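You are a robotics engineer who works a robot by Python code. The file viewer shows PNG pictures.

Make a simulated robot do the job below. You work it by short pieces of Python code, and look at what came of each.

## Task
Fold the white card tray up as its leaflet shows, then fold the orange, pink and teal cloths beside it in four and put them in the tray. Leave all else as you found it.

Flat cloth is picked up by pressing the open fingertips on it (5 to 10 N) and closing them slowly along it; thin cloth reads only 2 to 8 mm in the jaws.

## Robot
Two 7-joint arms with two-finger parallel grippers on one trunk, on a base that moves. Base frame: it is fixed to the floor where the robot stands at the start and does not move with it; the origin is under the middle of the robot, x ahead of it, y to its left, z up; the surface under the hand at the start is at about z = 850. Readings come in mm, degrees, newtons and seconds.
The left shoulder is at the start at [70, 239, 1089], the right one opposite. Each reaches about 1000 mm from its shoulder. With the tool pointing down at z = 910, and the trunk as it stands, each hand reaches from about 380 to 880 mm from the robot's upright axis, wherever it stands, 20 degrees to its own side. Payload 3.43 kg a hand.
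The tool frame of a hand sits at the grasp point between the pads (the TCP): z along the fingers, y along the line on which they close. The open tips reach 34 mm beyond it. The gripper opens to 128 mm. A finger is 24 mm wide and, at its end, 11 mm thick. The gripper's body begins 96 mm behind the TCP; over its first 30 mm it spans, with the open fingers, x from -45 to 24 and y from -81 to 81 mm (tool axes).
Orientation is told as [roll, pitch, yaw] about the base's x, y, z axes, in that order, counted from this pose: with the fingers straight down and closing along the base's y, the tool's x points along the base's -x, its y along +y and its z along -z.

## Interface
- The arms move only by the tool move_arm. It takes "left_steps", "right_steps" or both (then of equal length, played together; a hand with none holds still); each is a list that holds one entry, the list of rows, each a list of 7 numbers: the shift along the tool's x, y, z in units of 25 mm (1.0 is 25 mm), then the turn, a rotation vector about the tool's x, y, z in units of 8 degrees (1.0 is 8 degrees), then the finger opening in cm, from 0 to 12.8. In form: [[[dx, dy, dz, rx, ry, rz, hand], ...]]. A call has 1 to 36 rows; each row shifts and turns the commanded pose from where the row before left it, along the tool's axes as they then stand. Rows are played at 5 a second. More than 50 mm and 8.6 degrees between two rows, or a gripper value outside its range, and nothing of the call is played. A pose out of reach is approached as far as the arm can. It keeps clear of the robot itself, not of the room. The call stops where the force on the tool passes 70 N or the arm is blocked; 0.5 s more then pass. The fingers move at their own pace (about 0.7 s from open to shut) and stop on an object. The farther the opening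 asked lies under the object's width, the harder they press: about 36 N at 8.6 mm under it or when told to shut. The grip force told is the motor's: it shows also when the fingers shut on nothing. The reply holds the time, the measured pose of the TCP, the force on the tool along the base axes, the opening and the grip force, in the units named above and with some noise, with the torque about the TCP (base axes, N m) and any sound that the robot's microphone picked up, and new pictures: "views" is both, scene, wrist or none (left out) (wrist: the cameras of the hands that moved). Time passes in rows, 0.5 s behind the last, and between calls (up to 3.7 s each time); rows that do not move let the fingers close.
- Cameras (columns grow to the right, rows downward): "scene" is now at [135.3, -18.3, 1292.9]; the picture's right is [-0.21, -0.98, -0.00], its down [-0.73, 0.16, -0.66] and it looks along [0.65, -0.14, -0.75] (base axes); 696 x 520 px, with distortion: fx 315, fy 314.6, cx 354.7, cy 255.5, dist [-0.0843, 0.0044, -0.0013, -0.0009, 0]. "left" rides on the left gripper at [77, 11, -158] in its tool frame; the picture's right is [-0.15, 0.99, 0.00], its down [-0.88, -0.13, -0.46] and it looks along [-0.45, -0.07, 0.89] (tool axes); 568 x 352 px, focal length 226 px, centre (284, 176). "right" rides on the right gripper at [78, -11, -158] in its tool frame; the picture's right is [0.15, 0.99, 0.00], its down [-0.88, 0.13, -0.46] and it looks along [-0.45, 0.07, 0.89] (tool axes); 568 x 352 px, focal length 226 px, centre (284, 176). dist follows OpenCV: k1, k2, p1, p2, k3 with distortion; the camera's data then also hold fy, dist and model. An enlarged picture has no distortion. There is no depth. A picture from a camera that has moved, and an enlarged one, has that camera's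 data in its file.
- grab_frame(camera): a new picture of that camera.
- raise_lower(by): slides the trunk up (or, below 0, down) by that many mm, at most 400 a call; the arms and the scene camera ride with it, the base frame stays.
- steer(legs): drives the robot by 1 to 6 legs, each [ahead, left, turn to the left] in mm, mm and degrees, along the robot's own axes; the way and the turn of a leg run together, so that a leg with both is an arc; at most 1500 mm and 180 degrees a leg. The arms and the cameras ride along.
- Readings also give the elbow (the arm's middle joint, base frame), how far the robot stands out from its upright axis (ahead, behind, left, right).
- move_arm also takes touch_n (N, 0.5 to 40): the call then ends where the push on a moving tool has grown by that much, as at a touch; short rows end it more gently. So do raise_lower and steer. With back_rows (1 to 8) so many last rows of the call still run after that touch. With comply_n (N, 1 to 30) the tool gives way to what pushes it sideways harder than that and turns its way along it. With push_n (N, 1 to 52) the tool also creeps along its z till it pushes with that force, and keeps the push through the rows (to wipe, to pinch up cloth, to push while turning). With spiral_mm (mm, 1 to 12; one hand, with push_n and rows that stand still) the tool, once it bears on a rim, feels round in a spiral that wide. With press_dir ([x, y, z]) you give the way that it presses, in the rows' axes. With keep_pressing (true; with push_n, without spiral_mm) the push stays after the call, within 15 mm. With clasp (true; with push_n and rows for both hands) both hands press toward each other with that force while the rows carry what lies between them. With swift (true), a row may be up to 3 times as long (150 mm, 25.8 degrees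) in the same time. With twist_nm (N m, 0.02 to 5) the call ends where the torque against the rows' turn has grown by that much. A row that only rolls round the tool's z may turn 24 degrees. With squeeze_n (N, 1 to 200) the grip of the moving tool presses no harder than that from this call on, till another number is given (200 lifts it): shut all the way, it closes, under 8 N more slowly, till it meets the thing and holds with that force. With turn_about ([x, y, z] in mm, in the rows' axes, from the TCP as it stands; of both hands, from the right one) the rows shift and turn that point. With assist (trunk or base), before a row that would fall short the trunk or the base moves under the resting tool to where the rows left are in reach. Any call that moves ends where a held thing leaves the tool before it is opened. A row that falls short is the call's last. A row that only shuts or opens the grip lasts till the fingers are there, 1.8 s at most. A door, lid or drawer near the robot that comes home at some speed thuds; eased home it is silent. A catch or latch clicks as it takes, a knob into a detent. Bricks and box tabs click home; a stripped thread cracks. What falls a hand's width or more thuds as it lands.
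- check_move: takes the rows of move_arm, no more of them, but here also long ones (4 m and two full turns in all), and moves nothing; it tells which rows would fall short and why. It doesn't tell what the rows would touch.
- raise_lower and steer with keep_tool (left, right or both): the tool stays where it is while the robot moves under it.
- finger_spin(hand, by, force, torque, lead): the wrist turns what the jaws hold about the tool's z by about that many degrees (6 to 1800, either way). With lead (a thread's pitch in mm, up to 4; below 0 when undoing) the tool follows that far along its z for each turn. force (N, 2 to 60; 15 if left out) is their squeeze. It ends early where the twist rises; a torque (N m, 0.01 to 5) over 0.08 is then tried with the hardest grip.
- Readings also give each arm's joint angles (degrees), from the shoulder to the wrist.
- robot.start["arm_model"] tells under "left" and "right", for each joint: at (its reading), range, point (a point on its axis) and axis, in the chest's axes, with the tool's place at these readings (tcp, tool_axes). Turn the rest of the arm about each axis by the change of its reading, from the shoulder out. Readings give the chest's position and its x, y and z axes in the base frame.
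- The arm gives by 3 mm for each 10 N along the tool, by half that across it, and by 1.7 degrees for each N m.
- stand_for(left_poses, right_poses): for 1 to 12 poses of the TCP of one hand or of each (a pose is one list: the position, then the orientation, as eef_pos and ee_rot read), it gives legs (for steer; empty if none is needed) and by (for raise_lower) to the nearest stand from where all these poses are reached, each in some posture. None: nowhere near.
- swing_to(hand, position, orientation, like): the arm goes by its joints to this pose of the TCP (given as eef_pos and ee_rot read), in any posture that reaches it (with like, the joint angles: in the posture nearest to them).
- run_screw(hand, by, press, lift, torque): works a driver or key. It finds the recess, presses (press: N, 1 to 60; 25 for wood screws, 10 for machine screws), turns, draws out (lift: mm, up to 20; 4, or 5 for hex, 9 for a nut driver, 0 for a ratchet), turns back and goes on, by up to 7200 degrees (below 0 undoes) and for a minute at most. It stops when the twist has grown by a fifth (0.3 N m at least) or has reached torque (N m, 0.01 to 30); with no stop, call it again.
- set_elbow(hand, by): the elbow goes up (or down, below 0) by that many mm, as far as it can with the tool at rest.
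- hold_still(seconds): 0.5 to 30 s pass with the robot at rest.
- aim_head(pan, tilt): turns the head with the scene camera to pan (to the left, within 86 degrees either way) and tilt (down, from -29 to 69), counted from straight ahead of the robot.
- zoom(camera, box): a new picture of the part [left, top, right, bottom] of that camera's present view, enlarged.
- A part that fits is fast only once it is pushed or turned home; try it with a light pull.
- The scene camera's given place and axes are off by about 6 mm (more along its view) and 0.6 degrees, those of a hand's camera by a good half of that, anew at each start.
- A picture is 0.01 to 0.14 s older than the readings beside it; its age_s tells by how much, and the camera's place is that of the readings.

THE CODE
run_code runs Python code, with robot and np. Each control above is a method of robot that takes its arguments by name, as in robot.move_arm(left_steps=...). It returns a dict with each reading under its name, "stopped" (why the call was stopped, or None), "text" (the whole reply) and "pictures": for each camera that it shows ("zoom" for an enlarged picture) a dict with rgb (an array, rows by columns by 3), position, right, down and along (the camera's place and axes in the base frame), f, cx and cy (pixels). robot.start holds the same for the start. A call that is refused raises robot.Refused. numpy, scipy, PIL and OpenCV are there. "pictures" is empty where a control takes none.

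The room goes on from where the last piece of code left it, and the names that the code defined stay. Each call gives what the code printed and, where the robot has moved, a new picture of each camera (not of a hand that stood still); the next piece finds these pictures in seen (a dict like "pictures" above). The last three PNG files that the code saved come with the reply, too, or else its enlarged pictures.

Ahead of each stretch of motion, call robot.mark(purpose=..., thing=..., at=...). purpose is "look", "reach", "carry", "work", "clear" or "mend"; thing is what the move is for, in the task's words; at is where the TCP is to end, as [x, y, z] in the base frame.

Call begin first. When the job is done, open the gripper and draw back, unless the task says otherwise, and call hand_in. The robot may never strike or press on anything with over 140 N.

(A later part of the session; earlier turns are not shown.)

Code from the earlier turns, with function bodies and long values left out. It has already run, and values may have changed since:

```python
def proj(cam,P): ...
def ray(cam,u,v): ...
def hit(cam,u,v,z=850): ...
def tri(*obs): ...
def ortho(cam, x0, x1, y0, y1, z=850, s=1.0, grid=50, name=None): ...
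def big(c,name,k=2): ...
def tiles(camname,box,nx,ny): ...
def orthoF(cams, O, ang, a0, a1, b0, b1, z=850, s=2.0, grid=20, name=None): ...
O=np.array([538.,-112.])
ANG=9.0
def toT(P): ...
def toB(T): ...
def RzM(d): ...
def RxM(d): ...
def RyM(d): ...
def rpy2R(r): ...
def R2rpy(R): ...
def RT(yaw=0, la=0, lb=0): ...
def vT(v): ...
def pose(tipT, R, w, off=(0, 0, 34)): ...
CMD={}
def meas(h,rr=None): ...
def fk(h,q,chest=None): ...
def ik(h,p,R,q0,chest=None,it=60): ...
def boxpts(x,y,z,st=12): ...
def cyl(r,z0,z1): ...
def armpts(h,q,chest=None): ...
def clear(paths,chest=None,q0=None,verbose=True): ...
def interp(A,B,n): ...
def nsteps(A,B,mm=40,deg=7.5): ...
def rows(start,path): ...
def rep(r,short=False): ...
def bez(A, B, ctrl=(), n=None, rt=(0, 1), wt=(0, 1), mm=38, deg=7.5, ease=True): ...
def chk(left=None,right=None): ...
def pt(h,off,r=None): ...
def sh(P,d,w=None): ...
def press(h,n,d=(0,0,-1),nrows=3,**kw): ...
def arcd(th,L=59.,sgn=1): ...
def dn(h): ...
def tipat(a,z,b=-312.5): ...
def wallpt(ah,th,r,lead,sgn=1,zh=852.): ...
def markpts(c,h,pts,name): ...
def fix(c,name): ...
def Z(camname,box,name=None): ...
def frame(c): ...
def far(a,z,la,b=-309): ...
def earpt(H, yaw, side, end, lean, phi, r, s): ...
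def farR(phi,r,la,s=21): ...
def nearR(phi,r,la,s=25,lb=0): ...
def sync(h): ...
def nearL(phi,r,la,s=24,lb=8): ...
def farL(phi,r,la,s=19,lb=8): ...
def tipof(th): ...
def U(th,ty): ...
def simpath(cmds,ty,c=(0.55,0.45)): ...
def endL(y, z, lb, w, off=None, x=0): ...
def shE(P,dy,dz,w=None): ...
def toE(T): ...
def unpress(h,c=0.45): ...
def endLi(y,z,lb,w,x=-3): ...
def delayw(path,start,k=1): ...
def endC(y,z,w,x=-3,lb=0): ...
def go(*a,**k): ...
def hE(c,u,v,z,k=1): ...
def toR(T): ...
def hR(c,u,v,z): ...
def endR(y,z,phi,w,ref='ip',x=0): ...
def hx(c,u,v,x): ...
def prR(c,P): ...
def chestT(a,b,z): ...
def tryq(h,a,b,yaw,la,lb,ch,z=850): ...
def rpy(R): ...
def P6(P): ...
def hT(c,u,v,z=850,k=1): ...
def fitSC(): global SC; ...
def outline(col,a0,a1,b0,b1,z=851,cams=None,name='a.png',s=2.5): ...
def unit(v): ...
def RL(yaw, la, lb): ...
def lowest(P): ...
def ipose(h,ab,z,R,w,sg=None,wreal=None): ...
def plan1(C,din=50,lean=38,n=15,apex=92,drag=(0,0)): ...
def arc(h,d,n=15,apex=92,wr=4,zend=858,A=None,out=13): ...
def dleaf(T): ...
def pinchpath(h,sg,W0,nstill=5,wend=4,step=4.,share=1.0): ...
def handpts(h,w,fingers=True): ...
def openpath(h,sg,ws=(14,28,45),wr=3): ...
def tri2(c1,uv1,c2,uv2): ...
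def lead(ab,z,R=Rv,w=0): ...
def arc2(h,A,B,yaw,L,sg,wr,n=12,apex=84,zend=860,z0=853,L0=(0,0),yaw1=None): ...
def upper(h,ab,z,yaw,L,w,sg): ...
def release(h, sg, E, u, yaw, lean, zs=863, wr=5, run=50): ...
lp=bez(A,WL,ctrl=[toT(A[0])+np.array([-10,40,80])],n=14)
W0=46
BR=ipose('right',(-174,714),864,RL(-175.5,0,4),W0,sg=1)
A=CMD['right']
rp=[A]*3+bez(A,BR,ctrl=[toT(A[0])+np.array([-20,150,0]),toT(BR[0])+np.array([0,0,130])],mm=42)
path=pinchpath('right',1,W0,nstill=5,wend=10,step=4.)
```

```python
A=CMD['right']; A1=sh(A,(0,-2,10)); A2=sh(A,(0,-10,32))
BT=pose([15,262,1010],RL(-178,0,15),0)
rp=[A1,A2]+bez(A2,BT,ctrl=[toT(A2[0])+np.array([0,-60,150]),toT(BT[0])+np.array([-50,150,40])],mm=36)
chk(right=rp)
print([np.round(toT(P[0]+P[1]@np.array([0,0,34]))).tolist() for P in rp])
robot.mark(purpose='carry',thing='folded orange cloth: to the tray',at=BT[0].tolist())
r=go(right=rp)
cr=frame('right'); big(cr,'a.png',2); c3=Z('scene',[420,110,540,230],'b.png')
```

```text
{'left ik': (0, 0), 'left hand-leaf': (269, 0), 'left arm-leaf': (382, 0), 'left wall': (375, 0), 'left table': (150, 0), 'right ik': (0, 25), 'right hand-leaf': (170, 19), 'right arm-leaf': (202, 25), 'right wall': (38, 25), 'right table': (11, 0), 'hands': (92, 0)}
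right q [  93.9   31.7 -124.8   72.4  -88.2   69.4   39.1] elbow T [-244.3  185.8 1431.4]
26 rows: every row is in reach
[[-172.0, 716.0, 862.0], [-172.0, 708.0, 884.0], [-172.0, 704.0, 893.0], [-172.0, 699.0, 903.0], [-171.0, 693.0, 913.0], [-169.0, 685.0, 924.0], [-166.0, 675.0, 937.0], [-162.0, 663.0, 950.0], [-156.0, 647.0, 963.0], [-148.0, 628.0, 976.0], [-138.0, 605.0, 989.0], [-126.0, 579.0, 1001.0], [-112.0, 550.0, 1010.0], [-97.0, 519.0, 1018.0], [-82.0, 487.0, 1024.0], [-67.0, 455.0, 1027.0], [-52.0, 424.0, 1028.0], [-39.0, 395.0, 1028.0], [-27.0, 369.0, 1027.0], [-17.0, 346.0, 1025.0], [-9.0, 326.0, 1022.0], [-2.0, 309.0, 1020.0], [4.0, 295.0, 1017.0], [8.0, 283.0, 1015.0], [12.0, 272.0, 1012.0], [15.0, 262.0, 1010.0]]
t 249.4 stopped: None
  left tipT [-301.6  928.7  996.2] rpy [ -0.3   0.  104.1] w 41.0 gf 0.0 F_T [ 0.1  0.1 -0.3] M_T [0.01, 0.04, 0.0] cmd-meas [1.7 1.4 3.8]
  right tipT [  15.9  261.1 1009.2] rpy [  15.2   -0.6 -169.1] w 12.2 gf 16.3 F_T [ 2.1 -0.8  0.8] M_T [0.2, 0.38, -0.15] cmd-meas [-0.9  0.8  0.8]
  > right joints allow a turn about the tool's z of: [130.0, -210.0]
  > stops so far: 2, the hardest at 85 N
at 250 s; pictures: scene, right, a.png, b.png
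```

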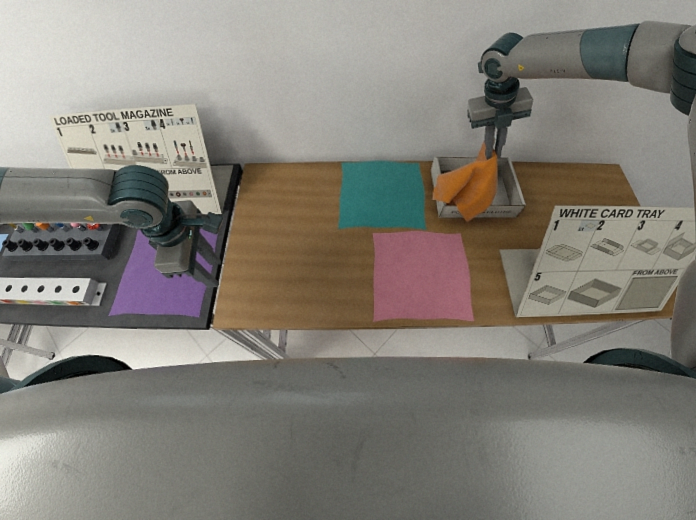

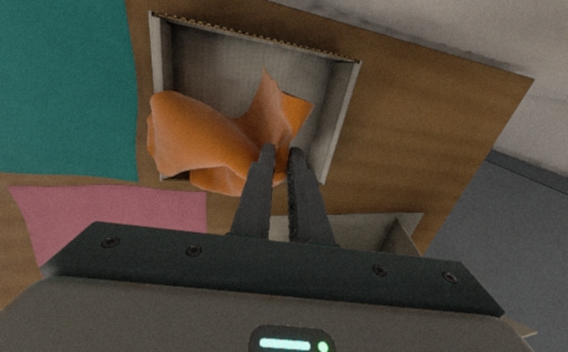

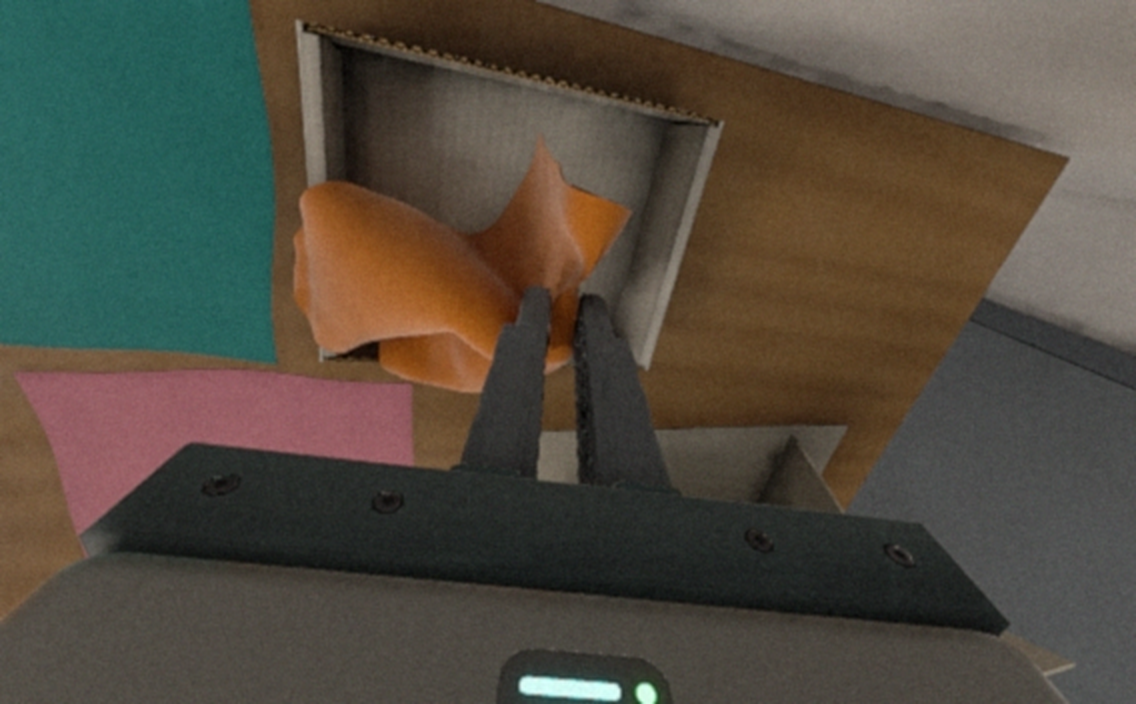

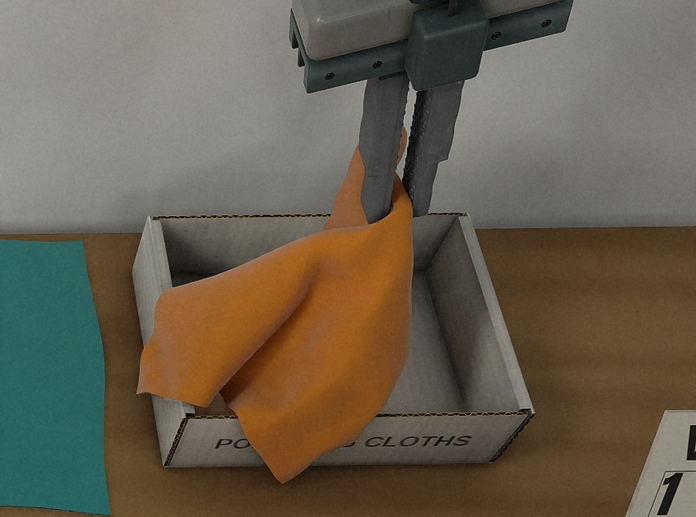

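```python
c3=Z('scene',[425,135,515,228],'a.png'); c1=Z('right',[135,50,335,205]); big(c1,'b.png',2); c2=frame('left'); big(c2,'c.png',1)
```

```text
at 251 s; pictures: a.png, b.png, c.png
```

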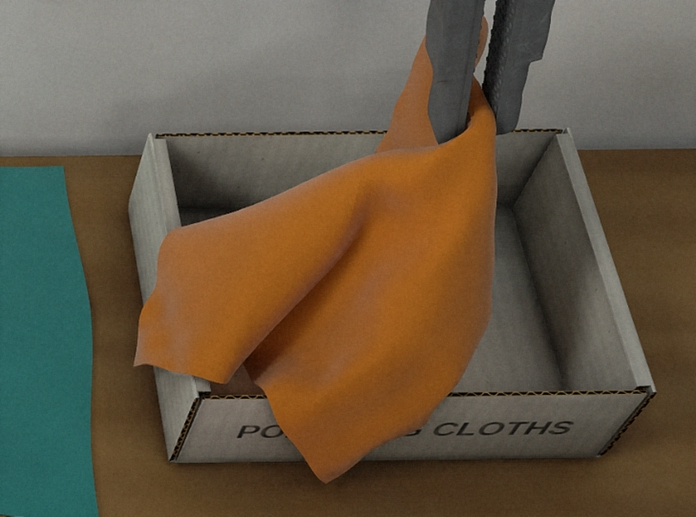

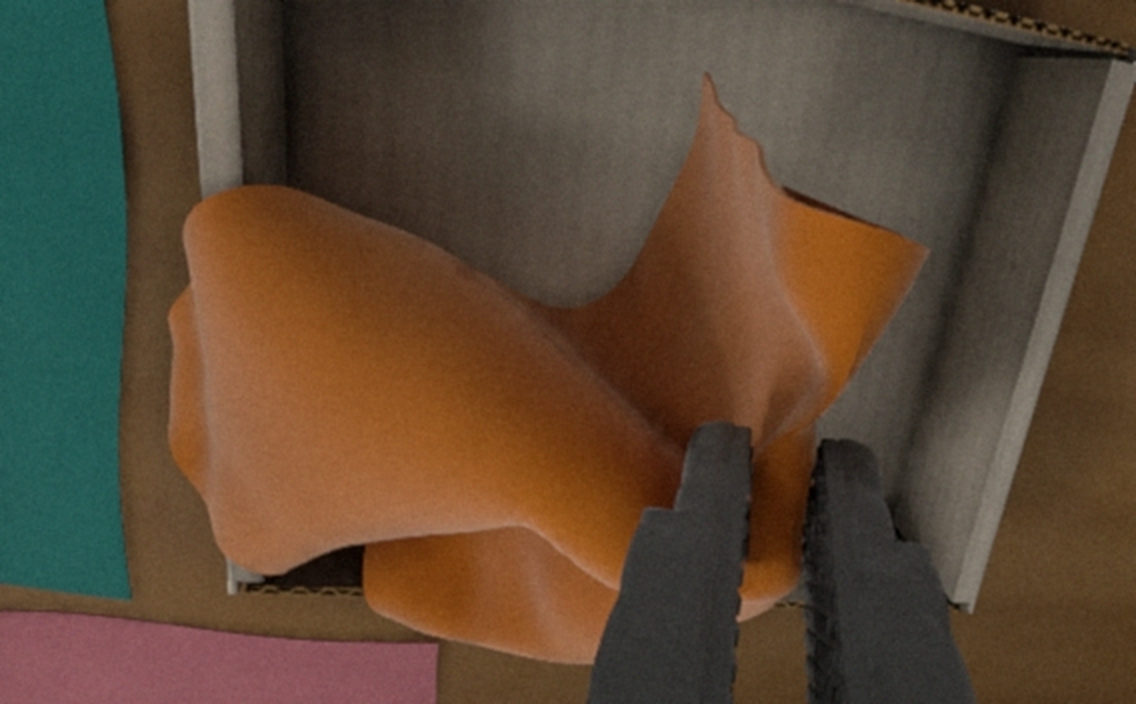

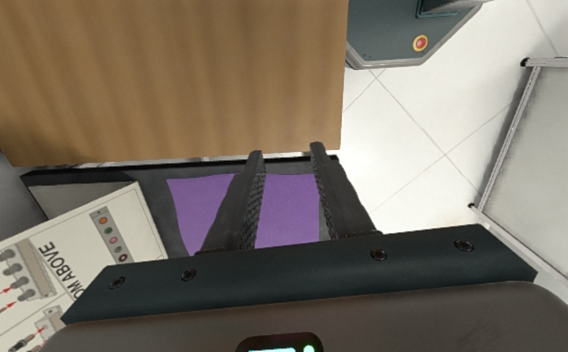

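```python
A=CMD['right']
B=pose([-250,740,1110],RL(-178,0,0),0)
rp=bez(A,B,ctrl=[toT(A[0])+np.array([-20,30,190]),toT(B[0])+np.array([60,-200,80])],mm=38)
chk(right=rp)
print([np.round(toT(P[0]+P[1]@np.array([0,0,34]))).tolist() for P in rp])
robot.mark(purpose='mend',thing='orange cloth: back to the table to be laid out again',at=B[0].tolist())
r=go(right=rp)
c3=Z('scene',[230,170,380,330],'a.png'); cr=frame('right'); big(cr,'b.png',2); cl=frame('left')
```

```text
{'left ik': (0, 0), 'left hand-leaf': (269, 0), 'left arm-leaf': (382, 0), 'left wall': (375, 0), 'left table': (150, 0), 'right ik': (0, 25), 'right hand-leaf': (183, 0), 'right arm-leaf': (209, 0), 'right wall': (39, 0), 'right table': (168, 0), 'hands': (12, 25)}
right q [ 103.5   -2.1 -110.4  106.6  -82.3   66.4  102.5] elbow T [-203.6  431.6 1510.7]
26 rows: every row is in reach
[[14.0, 264.0, 1021.0], [12.0, 267.0, 1032.0], [9.0, 271.0, 1043.0], [6.0, 276.0, 1055.0], [2.0, 283.0, 1069.0], [-4.0, 291.0, 1083.0], [-12.0, 302.0, 1097.0], [-22.0, 317.0, 1112.0], [-34.0, 334.0, 1125.0], [-49.0, 355.0, 1137.0], [-65.0, 380.0, 1148.0], [-83.0, 407.0, 1156.0], [-103.0, 437.0, 1161.0], [-122.0, 469.0, 1164.0], [-141.0, 501.0, 1164.0], [-160.0, 534.0, 1162.0], [-176.0, 565.0, 1158.0], [-191.0, 594.0, 1153.0], [-204.0, 621.0, 1147.0], [-215.0, 645.0, 1141.0], [-224.0, 666.0, 1135.0], [-231.0, 685.0, 1129.0], [-237.0, 701.0, 1124.0], [-242.0, 715.0, 1119.0], [-246.0, 728.0, 1115.0], [-250.0, 740.0, 1110.0]]
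t 256.6 stopped: None
  left tipT [-301.3  929.5  996.2] rpy [ -0.3   0.1 104.1] w 41.0 gf 0.0 F_T [ 0.4  0.  -0.4] M_T [0.02, 0.09, 0.0] cmd-meas [1.5 0.5 3.8]
  right tipT [-250.3  740.2 1108.5] rpy [   0.1    0.  -169.1] w 12.2 gf 16.4 F_T [-0.1  0.  -0.1] M_T [-0.01, 0.0, -0.01] cmd-meas [ 0.3 -0.3  1.5]
  > right joints allow a turn about the tool's z of: [70.0, -270.0]
  > stops so far: 2, the hardest at 85 N
at 258 s; pictures: scene, right, a.png, b.png
```

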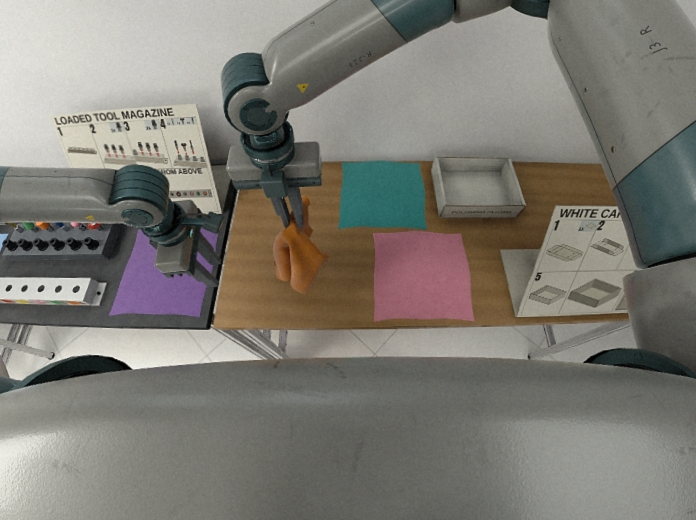

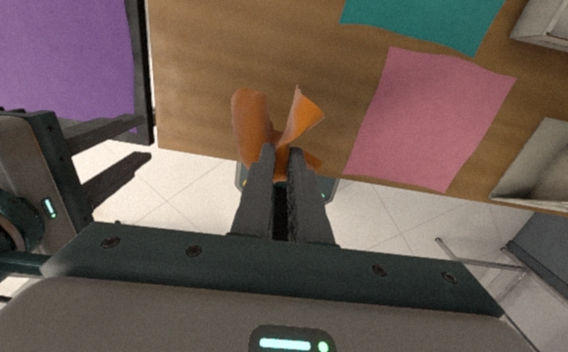

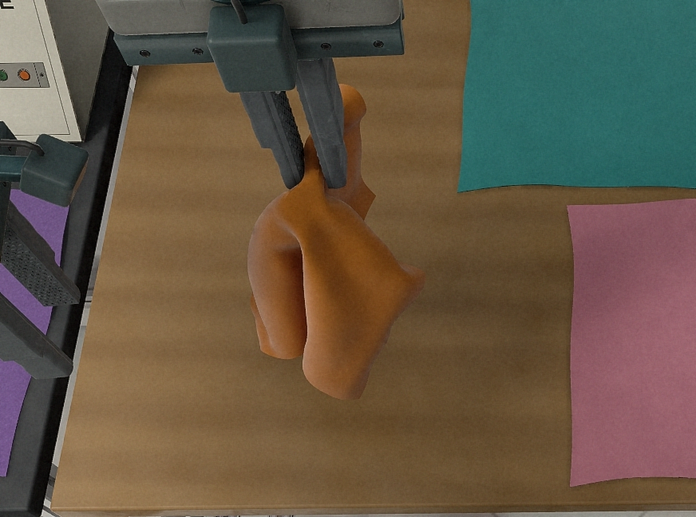

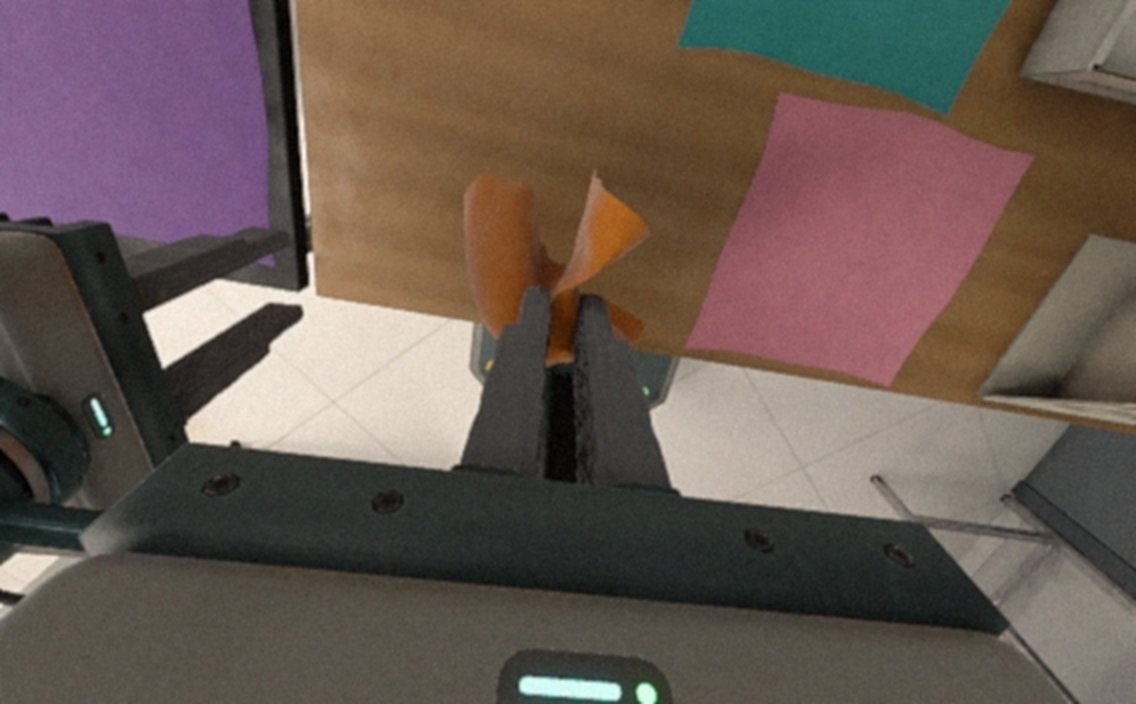

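```python
A=CMD['right']
pts=[(-268,748,1090),(-280,756,1065),(-272,762,1040),(-250,768,1012),(-225,773,985),(-198,778,958),(-170,782,932),(-142,785,908),(-114,787,888),(-88,788,874),(-66,788,868)]
rp=[pose(p,RL(-179,0,0),0) for p in pts]
E=rp[-1]; rp+=[sh(E,(0,0,0),w=30),sh(E,(0,0,4),w=55),sh(E,(0,0,25),w=55),sh(E,(0,-10,60),w=50)]
WR=pose([-120,560,1020],RL(-150,0,0),42)
rp+=bez(rp[-1],WR,ctrl=[toT(rp[-1][0])+np.array([0,-40,80])],mm=42)
WL=pose([-330,985,1010],RL(95,0,0),42)
lp=bez(CMD['left'],WL,n=3)
chk(left=lp,right=rp)
robot.mark(purpose='mend',thing='orange cloth: lay it out on the table',at=E[0].tolist())
r=go(left=lp,right=rp)
c3=Z('scene',[225,180,375,320],'a.png'); orthoF(c3,O,ANG,-380,20,640,960,855,2.2,20,'b.png')
```

```text
{'left ik': (0, 24), 'left hand-leaf': (274, 0), 'left arm-leaf': (388, 0), 'left wall': (383, 0), 'left table': (153, 0), 'right ik': (0, 24), 'right hand-leaf': (151, 10), 'right arm-leaf': (218, 11), 'right wall': (119, 15), 'right table': (18, 10), 'hands': (10, 0)}
left q [  89.3   73.  -119.3  138.3 -113.5   70.9  -15.4] elbow T [-467.4 1268.7 1402.3]
right q [  96.3   18.8 -120.3   99.9  -88.6   61.    49. ] elbow T [-208.5  276.8 1452.2]
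25 rows: every row is in reach
t 263.9 stopped: None
  left tipT [-331.3  984.1 1006. ] rpy [ -0.3   0.1 104.1] w 41.0 gf 0.0 F_T [-0.2  0.   0.3] M_T [0.03, -0.02, 0.0] cmd-meas [1.5 0.8 4. ]
  right tipT [-120.2  560.3 1018.6] rpy [   0.2   -0.1 -140.8] w 41.0 gf 0.1 F_T [0.2 0.7 0.2] M_T [-0.12, 0.06, 0.0] cmd-meas [ 0.2 -0.4  1.4]
  > left joints allow a turn about the tool's z of: [160.0, -190.0]
  > right joints allow a turn about the tool's z of: [120.0, -220.0]
  > stops so far: 2, the hardest at 85 N
at 264 s; pictures: scene, right, left, a.png, b.png
```

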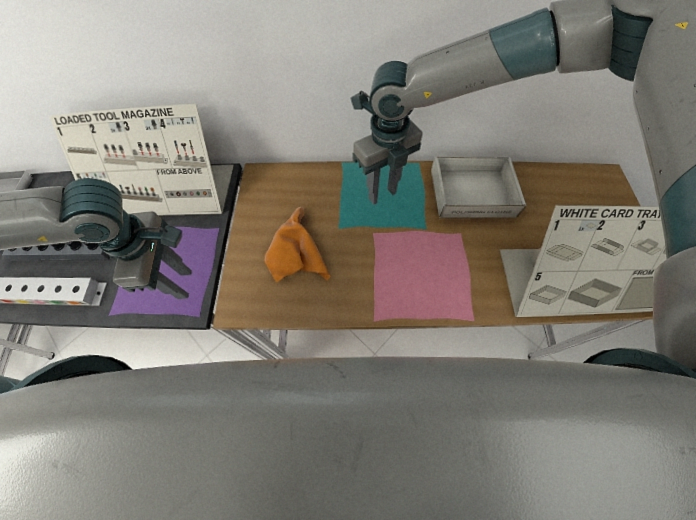

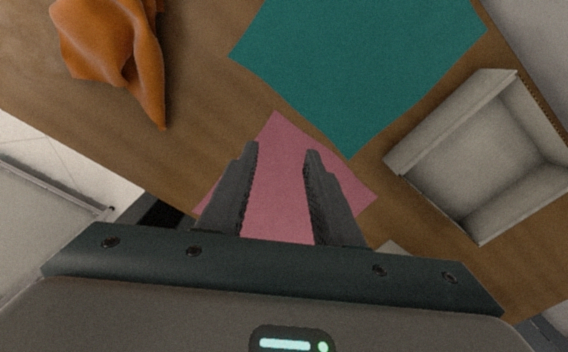

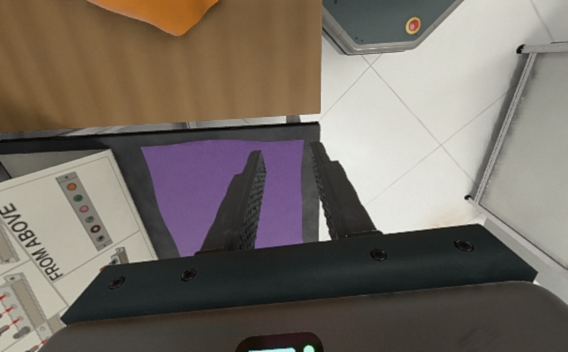

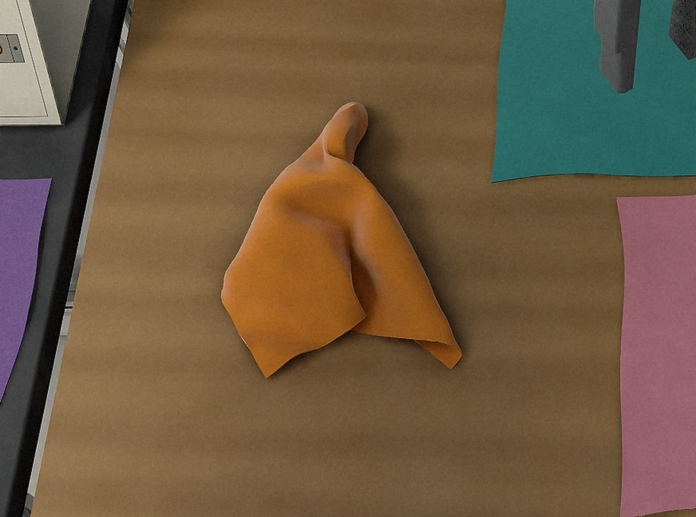

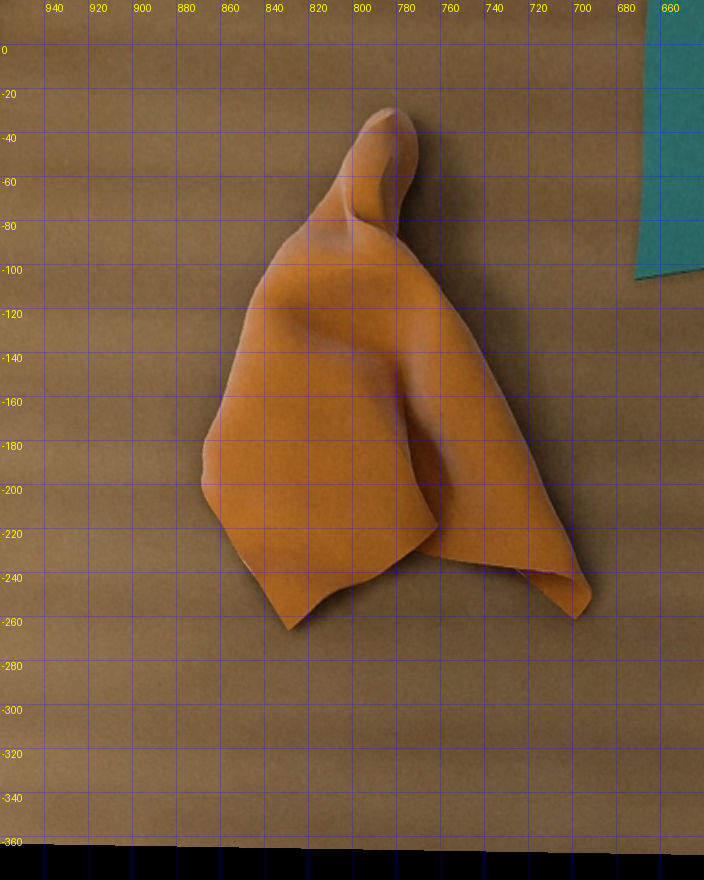

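```python
c3=Z('scene',[258,238,338,292],'a.png'); c1=Z('right',[40,0,200,140]); big(c1,'b.png',2); c2=Z('scene',[272,200,328,245],'c.png')
```

```text
at 264 s; pictures: a.png, b.png, c.png
```

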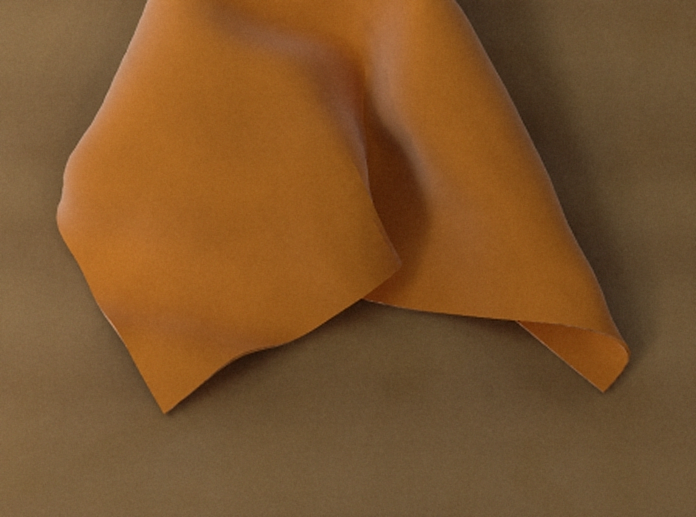

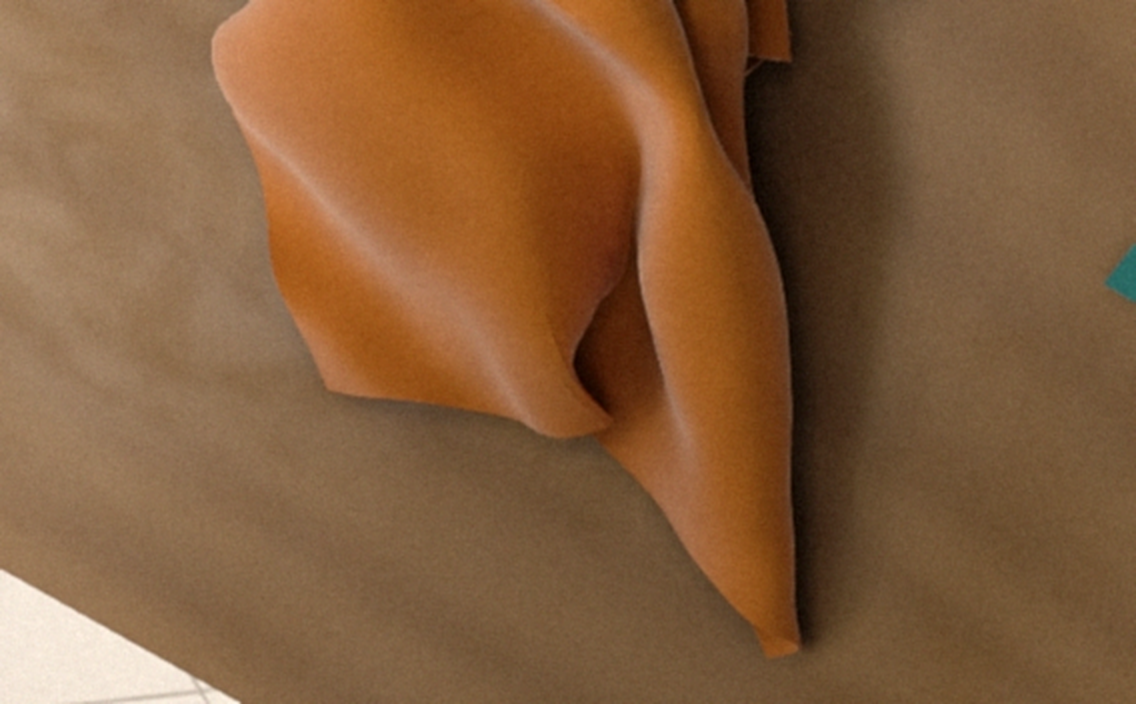

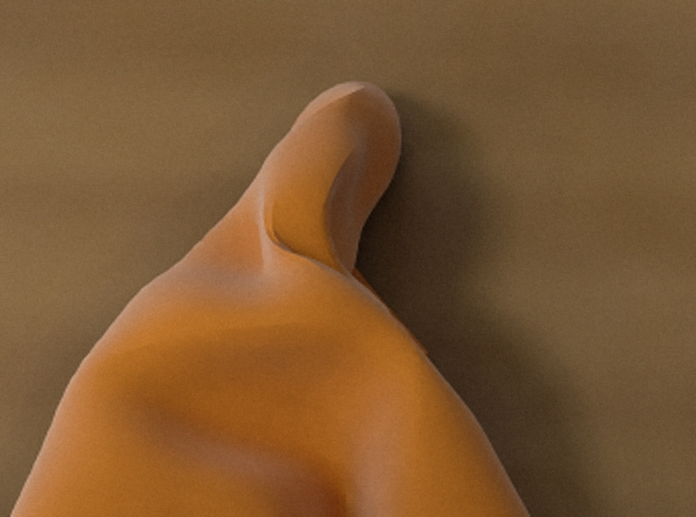

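```python
u=unit([0.83,0.56]); v=np.array([u[1],-u[0]]); Cn=hT(c3,165,413,851.5)[:2]; print(Cn)
W0=39
AL=Cn+u*44+v*15
B=ipose('left',AL,862,RL(124,0,0),W0)
lp=bez(CMD['left'],B,ctrl=[toT(B[0])+np.array([0,0,110])],mm=36)
chk(left=lp)
robot.mark(purpose='mend',thing='orange cloth: pinch its left corner',at=B[0].tolist())
r=go(left=lp)
cl=Z('left',[184,40,384,210])
```

```text
[-265.3  829.4]
{'left ik': (0, 10), 'left hand-leaf': (214, 10), 'left arm-leaf': (295, 10), 'left wall': (313, 8), 'left table': (12, 10), 'right ik': (0, 0), 'right hand-leaf': (254, 0), 'right arm-leaf': (258, 0), 'right wall': (184, 0), 'right table': (170, 0), 'hands': (115, 8)}
left q [  69.6   40.8 -112.8  113.1 -121.    65.1   26.7] elbow T [-302.2 1122.9 1288.9]
11 rows: every row is in reach
t 267.1 stopped: None
  left tipT [-237.2  829.8  858.2] rpy [ -0.2   0.  133. ] w 38.1 gf 0.1 F_T [-0.7 -0.1  0.6] M_T [0.05, -0.1, 0.01] cmd-meas [0.7 0.9 3.8]
  right tipT [-120.   559.8 1018.6] rpy [   0.1    0.  -140.8] w 41.0 gf 0.0 F_T [0.1 0.4 0.4] M_T [-0.1, 0.03, -0.01] cmd-meas [-0.   0.1  1.4]
  > left joints allow a turn about the tool's z of: [210.0, -200.0]
  > stops so far: 2, the hardest at 85 N
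at 267 s; pictures: scene, left, 675_zoom.png
```

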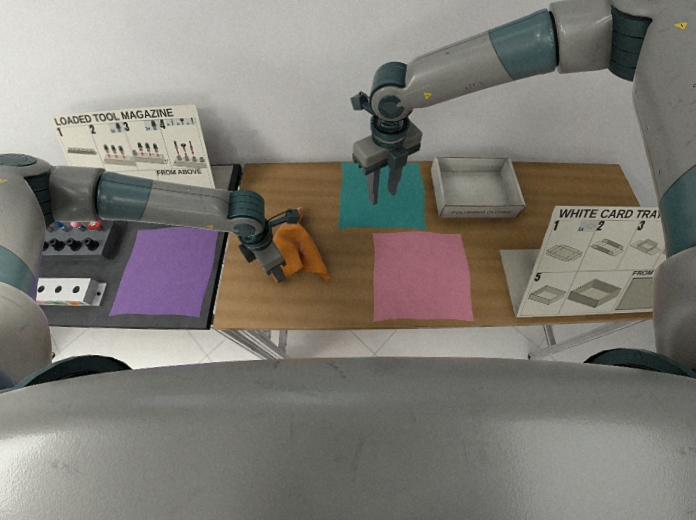

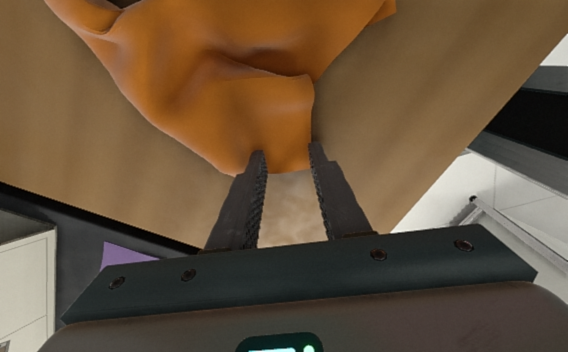

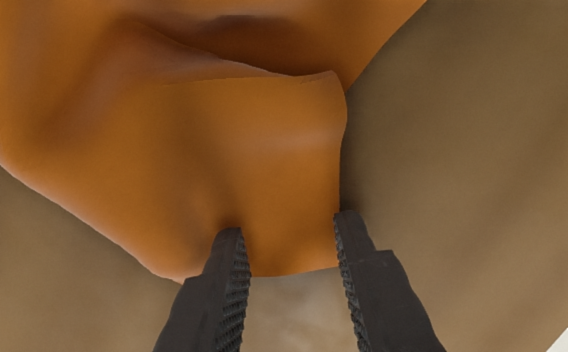

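```python
path=pinchpath('left',-1,W0,nstill=5,wend=3,step=4.)
robot.mark(purpose='mend',thing='orange cloth: pinch its left corner',at=path[-1][0].tolist())
r=go(left=path,push_n=8)
cl=Z('left',[204,60,364,200],'a.png')
if 1.2<r['left_gripper_width']<4.5:
    A=CMD['left']; A1=sh(A,(-2,2,12)); B=ipose('left',(-262,938),885,RL(88,0,0),0,wreal=3)
    lp=[A1]+bez(A1,B,ctrl=[toT(A1[0])+np.array([-20,15,25])],n=8)
    chk(left=lp)
    robot.mark(purpose='mend',thing='orange cloth: draw its near edge straight',at=B[0].tolist())
    r=go(left=lp)
    c3=Z('scene',[215,195,365,320],'b.png')
```

```text
t 270.1 stopped: None
  left tipT [-223.3  838.9  851.6] rpy [  0.    0.2 133.2] w 1.9 gf 35.7 F_T [-2.8 -1.6  8.2] M_T [0.06, -0.05, 0.02] cmd-meas [0. 0. 0.]
  right tipT [-120.4  559.5 1018.8] rpy [   0.1    0.  -140.8] w 41.0 gf 0.0 F_T [0.1 0.3 0.4] M_T [-0.07, 0.04, -0.01] cmd-meas [0.5 0.5 1.2]
  > left joints allow a turn about the tool's z of: [210.0, -200.0]
  > stops so far: 2, the hardest at 85 N
{'left ik': (0, 8), 'left hand-leaf': (196, 8), 'left arm-leaf': (284, 0), 'left wall': (303, 0), 'left table': (14, 0), 'right ik': (0, 0), 'right hand-leaf': (254, 0), 'right arm-leaf': (258, 0), 'right wall': (184, 0), 'right table': (170, 0), 'hands': (123, 0)}
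left q [  77.5   54.8 -122.4  118.8 -120.7   58.1  -16.7] elbow T [-361.  1198.7 1346.9]
9 rows: every row is in reach
t 272.4 stopped: None
  left tipT [-262.9  939.4  881.7] rpy [ 0.1 -0.2 97. ] w 1.6 gf 35.6 F_T [-0.3 -0.2  0. ] M_T [0.03, -0.08, 0.05] cmd-meas [-0.7 -1.2  3.3]
  right tipT [-120.1  560.3 1018.8] rpy [   0.2   -0.1 -140.8] w 41.0 gf 0.0 F_T [ 0.1 -0.   0.2] M_T [-0.02, 0.0, -0.01] cmd-meas [ 0.1 -0.4  1.2]
  > left joints allow a turn about the tool's z of: [160.0, -200.0]
  > stops so far: 2, the hardest at 85 N
at 272 s; pictures: scene, left, a.png, b.png
```

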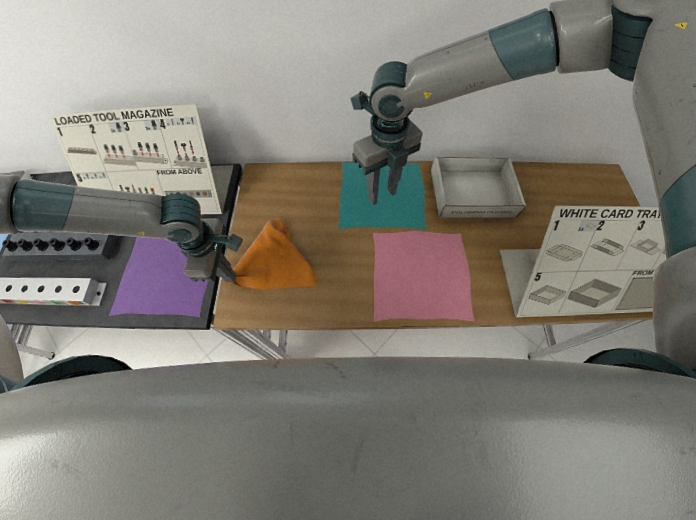

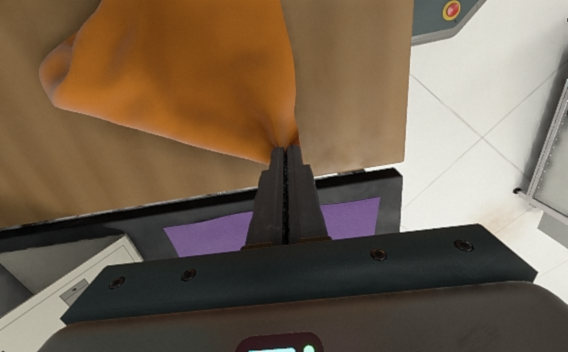

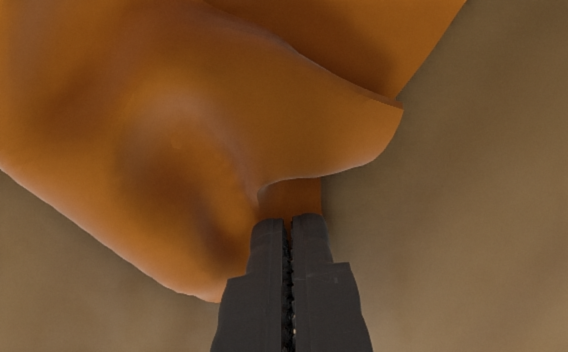

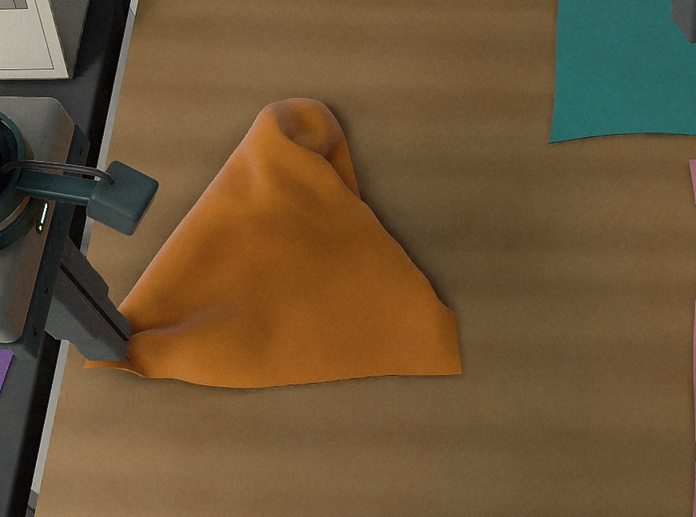

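```python
Cn=hT(c3,462,374,851.5)[:2]; print(Cn,hT(c3,455,312,853),hT(c3,380,376,852),hT(c3,250,387,852))
W0=38; AR=Cn+np.array([42,16])
B=ipose('right',AR,858,RL(-90,0,0),W0)
rp=bez(CMD['right'],B,ctrl=[toT(B[0])+np.array([0,-10,110])],mm=38,rt=(0,0.85))
HL=pt('left',(0,-1.5,34)); BL=ipose('left',(-262,938),884,RL(88,0,10),0,wreal=3)
lp=bez(CMD['left'],BL,n=5)
chk(left=lp,right=rp)
robot.mark(purpose='mend',thing='orange cloth: pinch its right corner',at=B[0].tolist())
r=go(left=lp,right=rp)
cr=Z('right',[184,40,384,210])
```

```text
[-275.1  725.2] [-232.7  731.3  853. ] [-275.7  776.8  852. ] [-281.7  858.   852. ]
{'left ik': (0, 11), 'left hand-leaf': (189, 11), 'left arm-leaf': (284, 4), 'left wall': (339, 11), 'left table': (32, 11), 'right ik': (0, 11), 'right hand-leaf': (267, 0), 'right arm-leaf': (253, 11), 'right wall': (201, 0), 'right table': (8, 11), 'hands': (21, 11)}
left q [  76.9   60.3 -121.8  116.6 -114.2   47.   -27.7] elbow T [-393.2 1224.1 1350.6]
right q [  79.5   -7.9 -127.    90.1 -102.8   55.    15.3] elbow T [-211.3  470.8 1327. ]
12 rows: every row is in reach
t 275.4 stopped: None
  left tipT [-262.1  939.6  881.4] rpy [-0.4  9.9 96.9] w 1.6 gf 36.2 F_T [-0.5 -0.4  0. ] M_T [0.09, -0.07, 0.07] cmd-meas [-1.4 -1.5  2.6]
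  right tipT [-252.5  740.5  855.8] rpy [  0.   -0.2 -80.9] w 38.1 gf 0.0 F_T [ 0.2 -0.1  0.4] M_T [0.01, 0.04, -0.01] cmd-meas [0.4 0.6 2.2]
  > left joints allow a turn about the tool's z of: [150.0, -210.0]
  > right joints allow a turn about the tool's z of: [200.0, -190.0]
  > stops so far: 2, the hardest at 85 N
at 275 s; pictures: scene, right, left, 685_zoom.png
```

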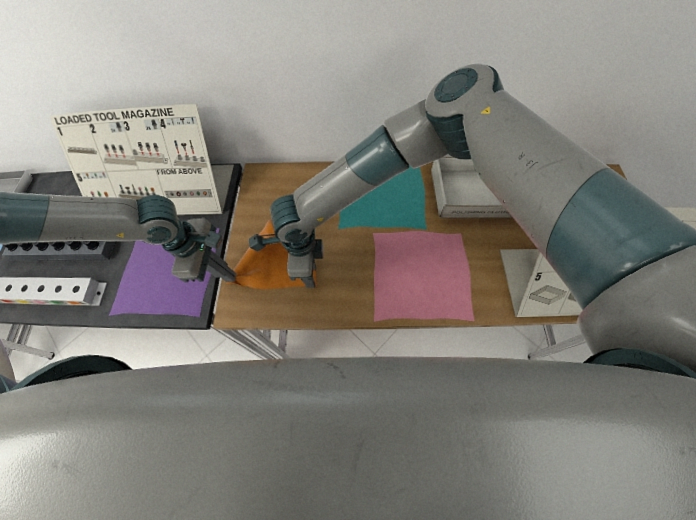

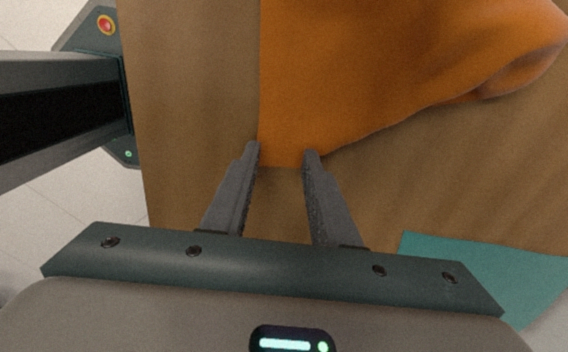

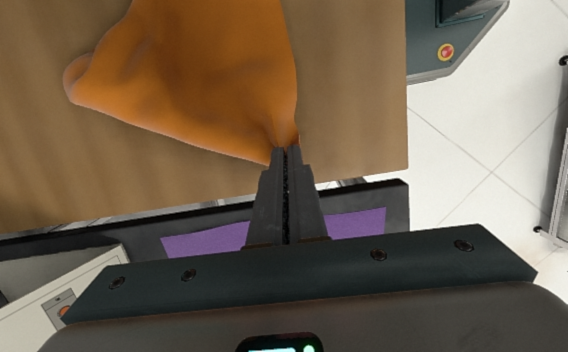

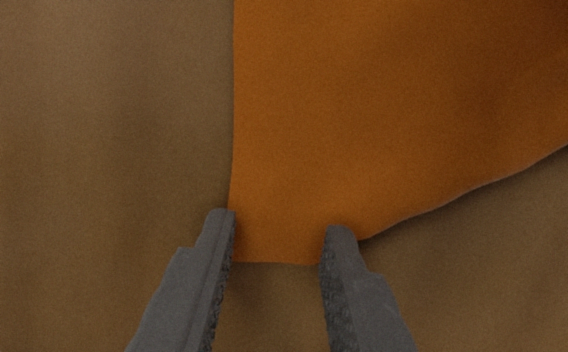

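```python
CMD['right']=sh(CMD['right'],(0,0,0)); P0=CMD['right']; P1=sh(P0,(2,0,0))
_c=CMD['right']; CMD['right']=P1; path=pinchpath('right',1,W0,nstill=4,wend=3,step=4.); CMD['right']=_c
robot.mark(purpose='mend',thing='orange cloth: pinch its right corner',at=path[-1][0].tolist())
r=go(right=path,push_n=8,squeeze_n=36)
cr=Z('right',[204,60,364,200],'a.png')
if 1.2<r['right_gripper_width']<4.5:
    A={h:CMD[h] for h in CMD}
    Bl=ipose('left',(-175,882),1105,RL(90,0,6),0,wreal=3); Br=ipose('right',(-175,670),1105,RL(-90,0,-6),0,wreal=3)
    lp=bez(A['left'],Bl,ctrl=[toT(A['left'][0])+np.array([15,0,90])],n=12,rt=(0.3,1)); rp=bez(A['right'],Br,ctrl=[toT(A['right'][0])+np.array([0,-8,110])],n=12,rt=(0,0.5))
    print([round(np.linalg.norm((a[0]+a[1][:,2]*34)-(b[0]+b[1][:,2]*34))) for a,b in zip(lp,rp)])
    chk(left=lp,right=rp)
    robot.mark(purpose='mend',thing='orange cloth: lift it by two corners',at=Bl[0].tolist())
    r=go(left=lp,right=rp)
    c3=Z('scene',[200,150,370,310],'b.png')
```

```text
t 278.2 stopped: None
  left tipT [-262.2  939.4  881.4] rpy [-0.5  9.9 96.9] w 1.6 gf 35.9 F_T [-0.4 -0.4  0.1] M_T [0.11, -0.06, 0.07] cmd-meas [-1.2 -1.3  2.6]
  right tipT [-234.2  741.3  851.5] rpy [ -0.1   0.  -80.8] w 0.0 gf 27.9 F_T [-2.1  0.7  7.9] M_T [-0.01, 0.0, 0.01] cmd-meas [0. 0. 0.]
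  > right joints allow a turn about the tool's z of: [200.0, -180.0]
  > stops so far: 2, the hardest at 85 N
at 278 s; pictures: scene, right, a.png
```

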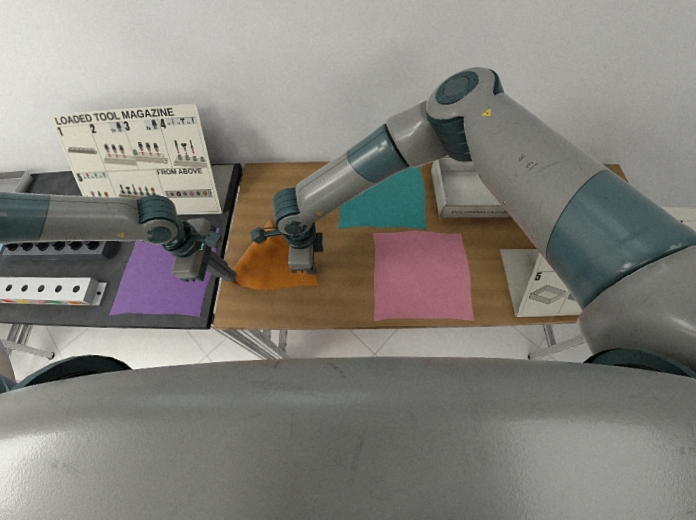

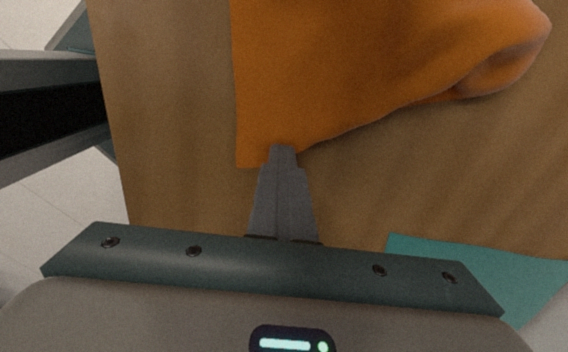

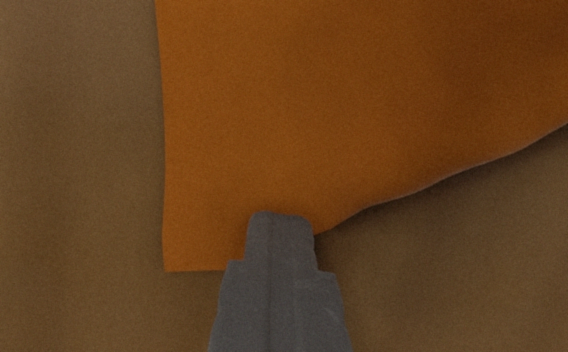

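```python
A=CMD['right']; W0=38
B=ipose('right',(-232,740),856,RL(-90,-2,0),W0)
rp=[sh(A,(0,0,7),w=0),(sh(A,(-8,0,9))[0],B[1],22.),sh(B,(0,0,3)),B]
robot.mark(purpose='mend',thing='orange cloth: pinch its right corner again',at=B[0].tolist())
r=go(right=rp,show=False)
path=pinchpath('right',1,W0,nstill=4,wend=3,step=4.)
r=go(right=path,push_n=9)
cr=Z('right',[204,60,364,200],'a.png')
```

```text
t 282.5 stopped: None
  left tipT [-262.2  939.4  881.5] rpy [-0.5  9.9 96.9] w 1.6 gf 36.4 F_T [-0.4 -0.  -0.1] M_T [0.04, -0.05, 0.08] cmd-meas [-1.2 -1.3  2.5]
  right tipT [-233.5  740.5  851. ] rpy [  2.    0.3 -81. ] w 4.9 gf 4.9 F_T [-2.8 -0.6 10.8] M_T [0.06, -0.02, 0.0] cmd-meas [0. 0. 0.]
  > right joints allow a turn about the tool's z of: [200.0, -190.0]
  > stops so far: 2, the hardest at 85 N
at 282 s; pictures: scene, right, a.png
```

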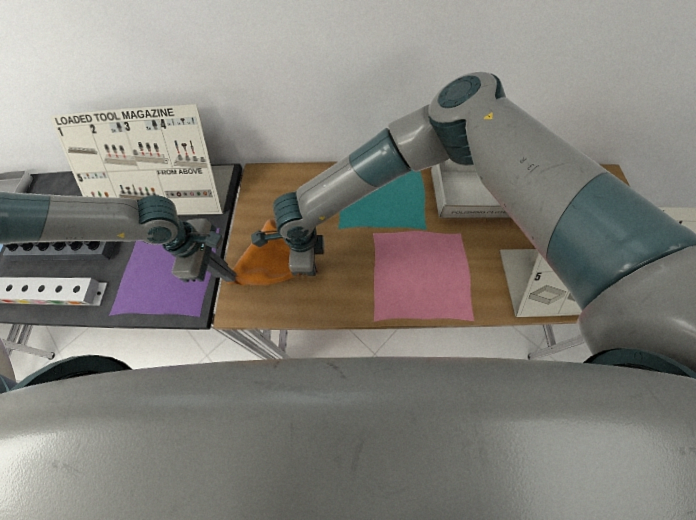

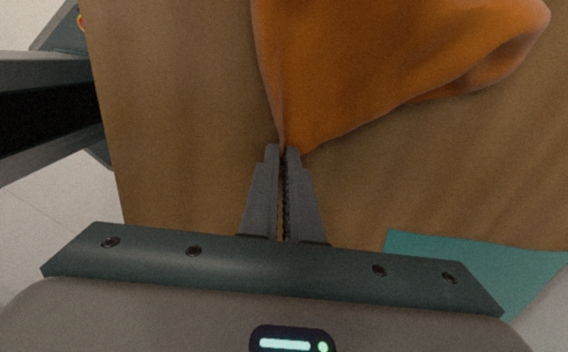

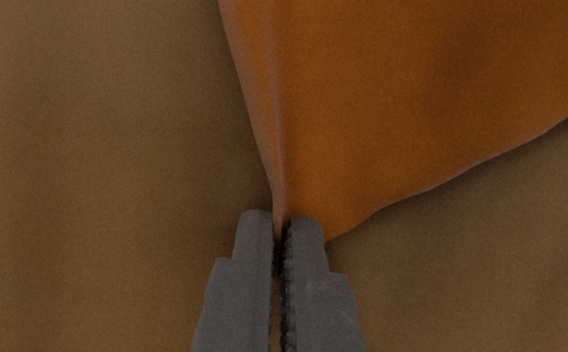

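```python
A={h:CMD[h] for h in CMD}
Bl=ipose('left',(-175,882),1105,RL(90,0,6),0,wreal=3); Br=ipose('right',(-175,671),1105,RL(-90,0,-6),0,wreal=3)
lp=[A['left']]+bez(A['left'],Bl,ctrl=[toT(A['left'][0])+np.array([15,0,90])],n=12,rt=(0.3,1)); rp=[A['right']]+bez(A['right'],Br,ctrl=[toT(A['right'][0])+np.array([0,-8,110])],n=12,rt=(0,0.5))
print([round(np.linalg.norm((a[0]+a[1][:,2]*34)-(b[0]+b[1][:,2]*34))) for a,b in zip(lp,rp)])
chk(left=lp,right=rp)
robot.mark(purpose='mend',thing='orange cloth: lift it by two corners',at=Bl[0].tolist())
r=go(left=lp,right=rp)
c3=Z('scene',[200,150,370,310],'b.png')
```

```text
[203, 202, 202, 202, 202, 203, 203, 205, 207, 208, 209, 210, 211]
{'left ik': (0, 12), 'left hand-leaf': (189, 0), 'left arm-leaf': (284, 0), 'left wall': (254, 12), 'left table': (32, 0), 'right ik': (0, 12), 'right hand-leaf': (288, 0), 'right arm-leaf': (233, 1), 'right wall': (253, 12), 'right table': (1, 0), 'hands': (23, 0)}
left q [ 100.    53.3 -111.5  119.3  -88.7   70.1  -25.6] elbow T [-342.8 1192.2 1458.3]
right q [ 100.    12.5 -110.2  106.3  -85.4   63.9    1.2] elbow T [-202.9  325.1 1486.6]
13 rows: every row is in reach
t 285.5 stopped: None
  left tipT [-175.9  882.  1102.7] rpy [ 0.   5.7 99.1] w 1.6 gf 36.4 F_T [-0.3 -2.  -0.4] M_T [-0.03, -0.02, 0.06] cmd-meas [-0.6  0.1  2.3]
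  right tipT [-176.   671.4 1101.8] rpy [ -0.1   5.8 -81.2] w 2.4 gf 36.1 F_T [-1.1  2.7 -0.6] M_T [-0.14, -0.22, -0.03] cmd-meas [-0.5 -0.5  3.2]
  > left joints allow a turn about the tool's z of: [140.0, -190.0]
  > right joints allow a turn about the tool's z of: [170.0, -170.0]
  > stops so far: 2, the hardest at 85 N
at 286 s; pictures: scene, right, left, b.png
```

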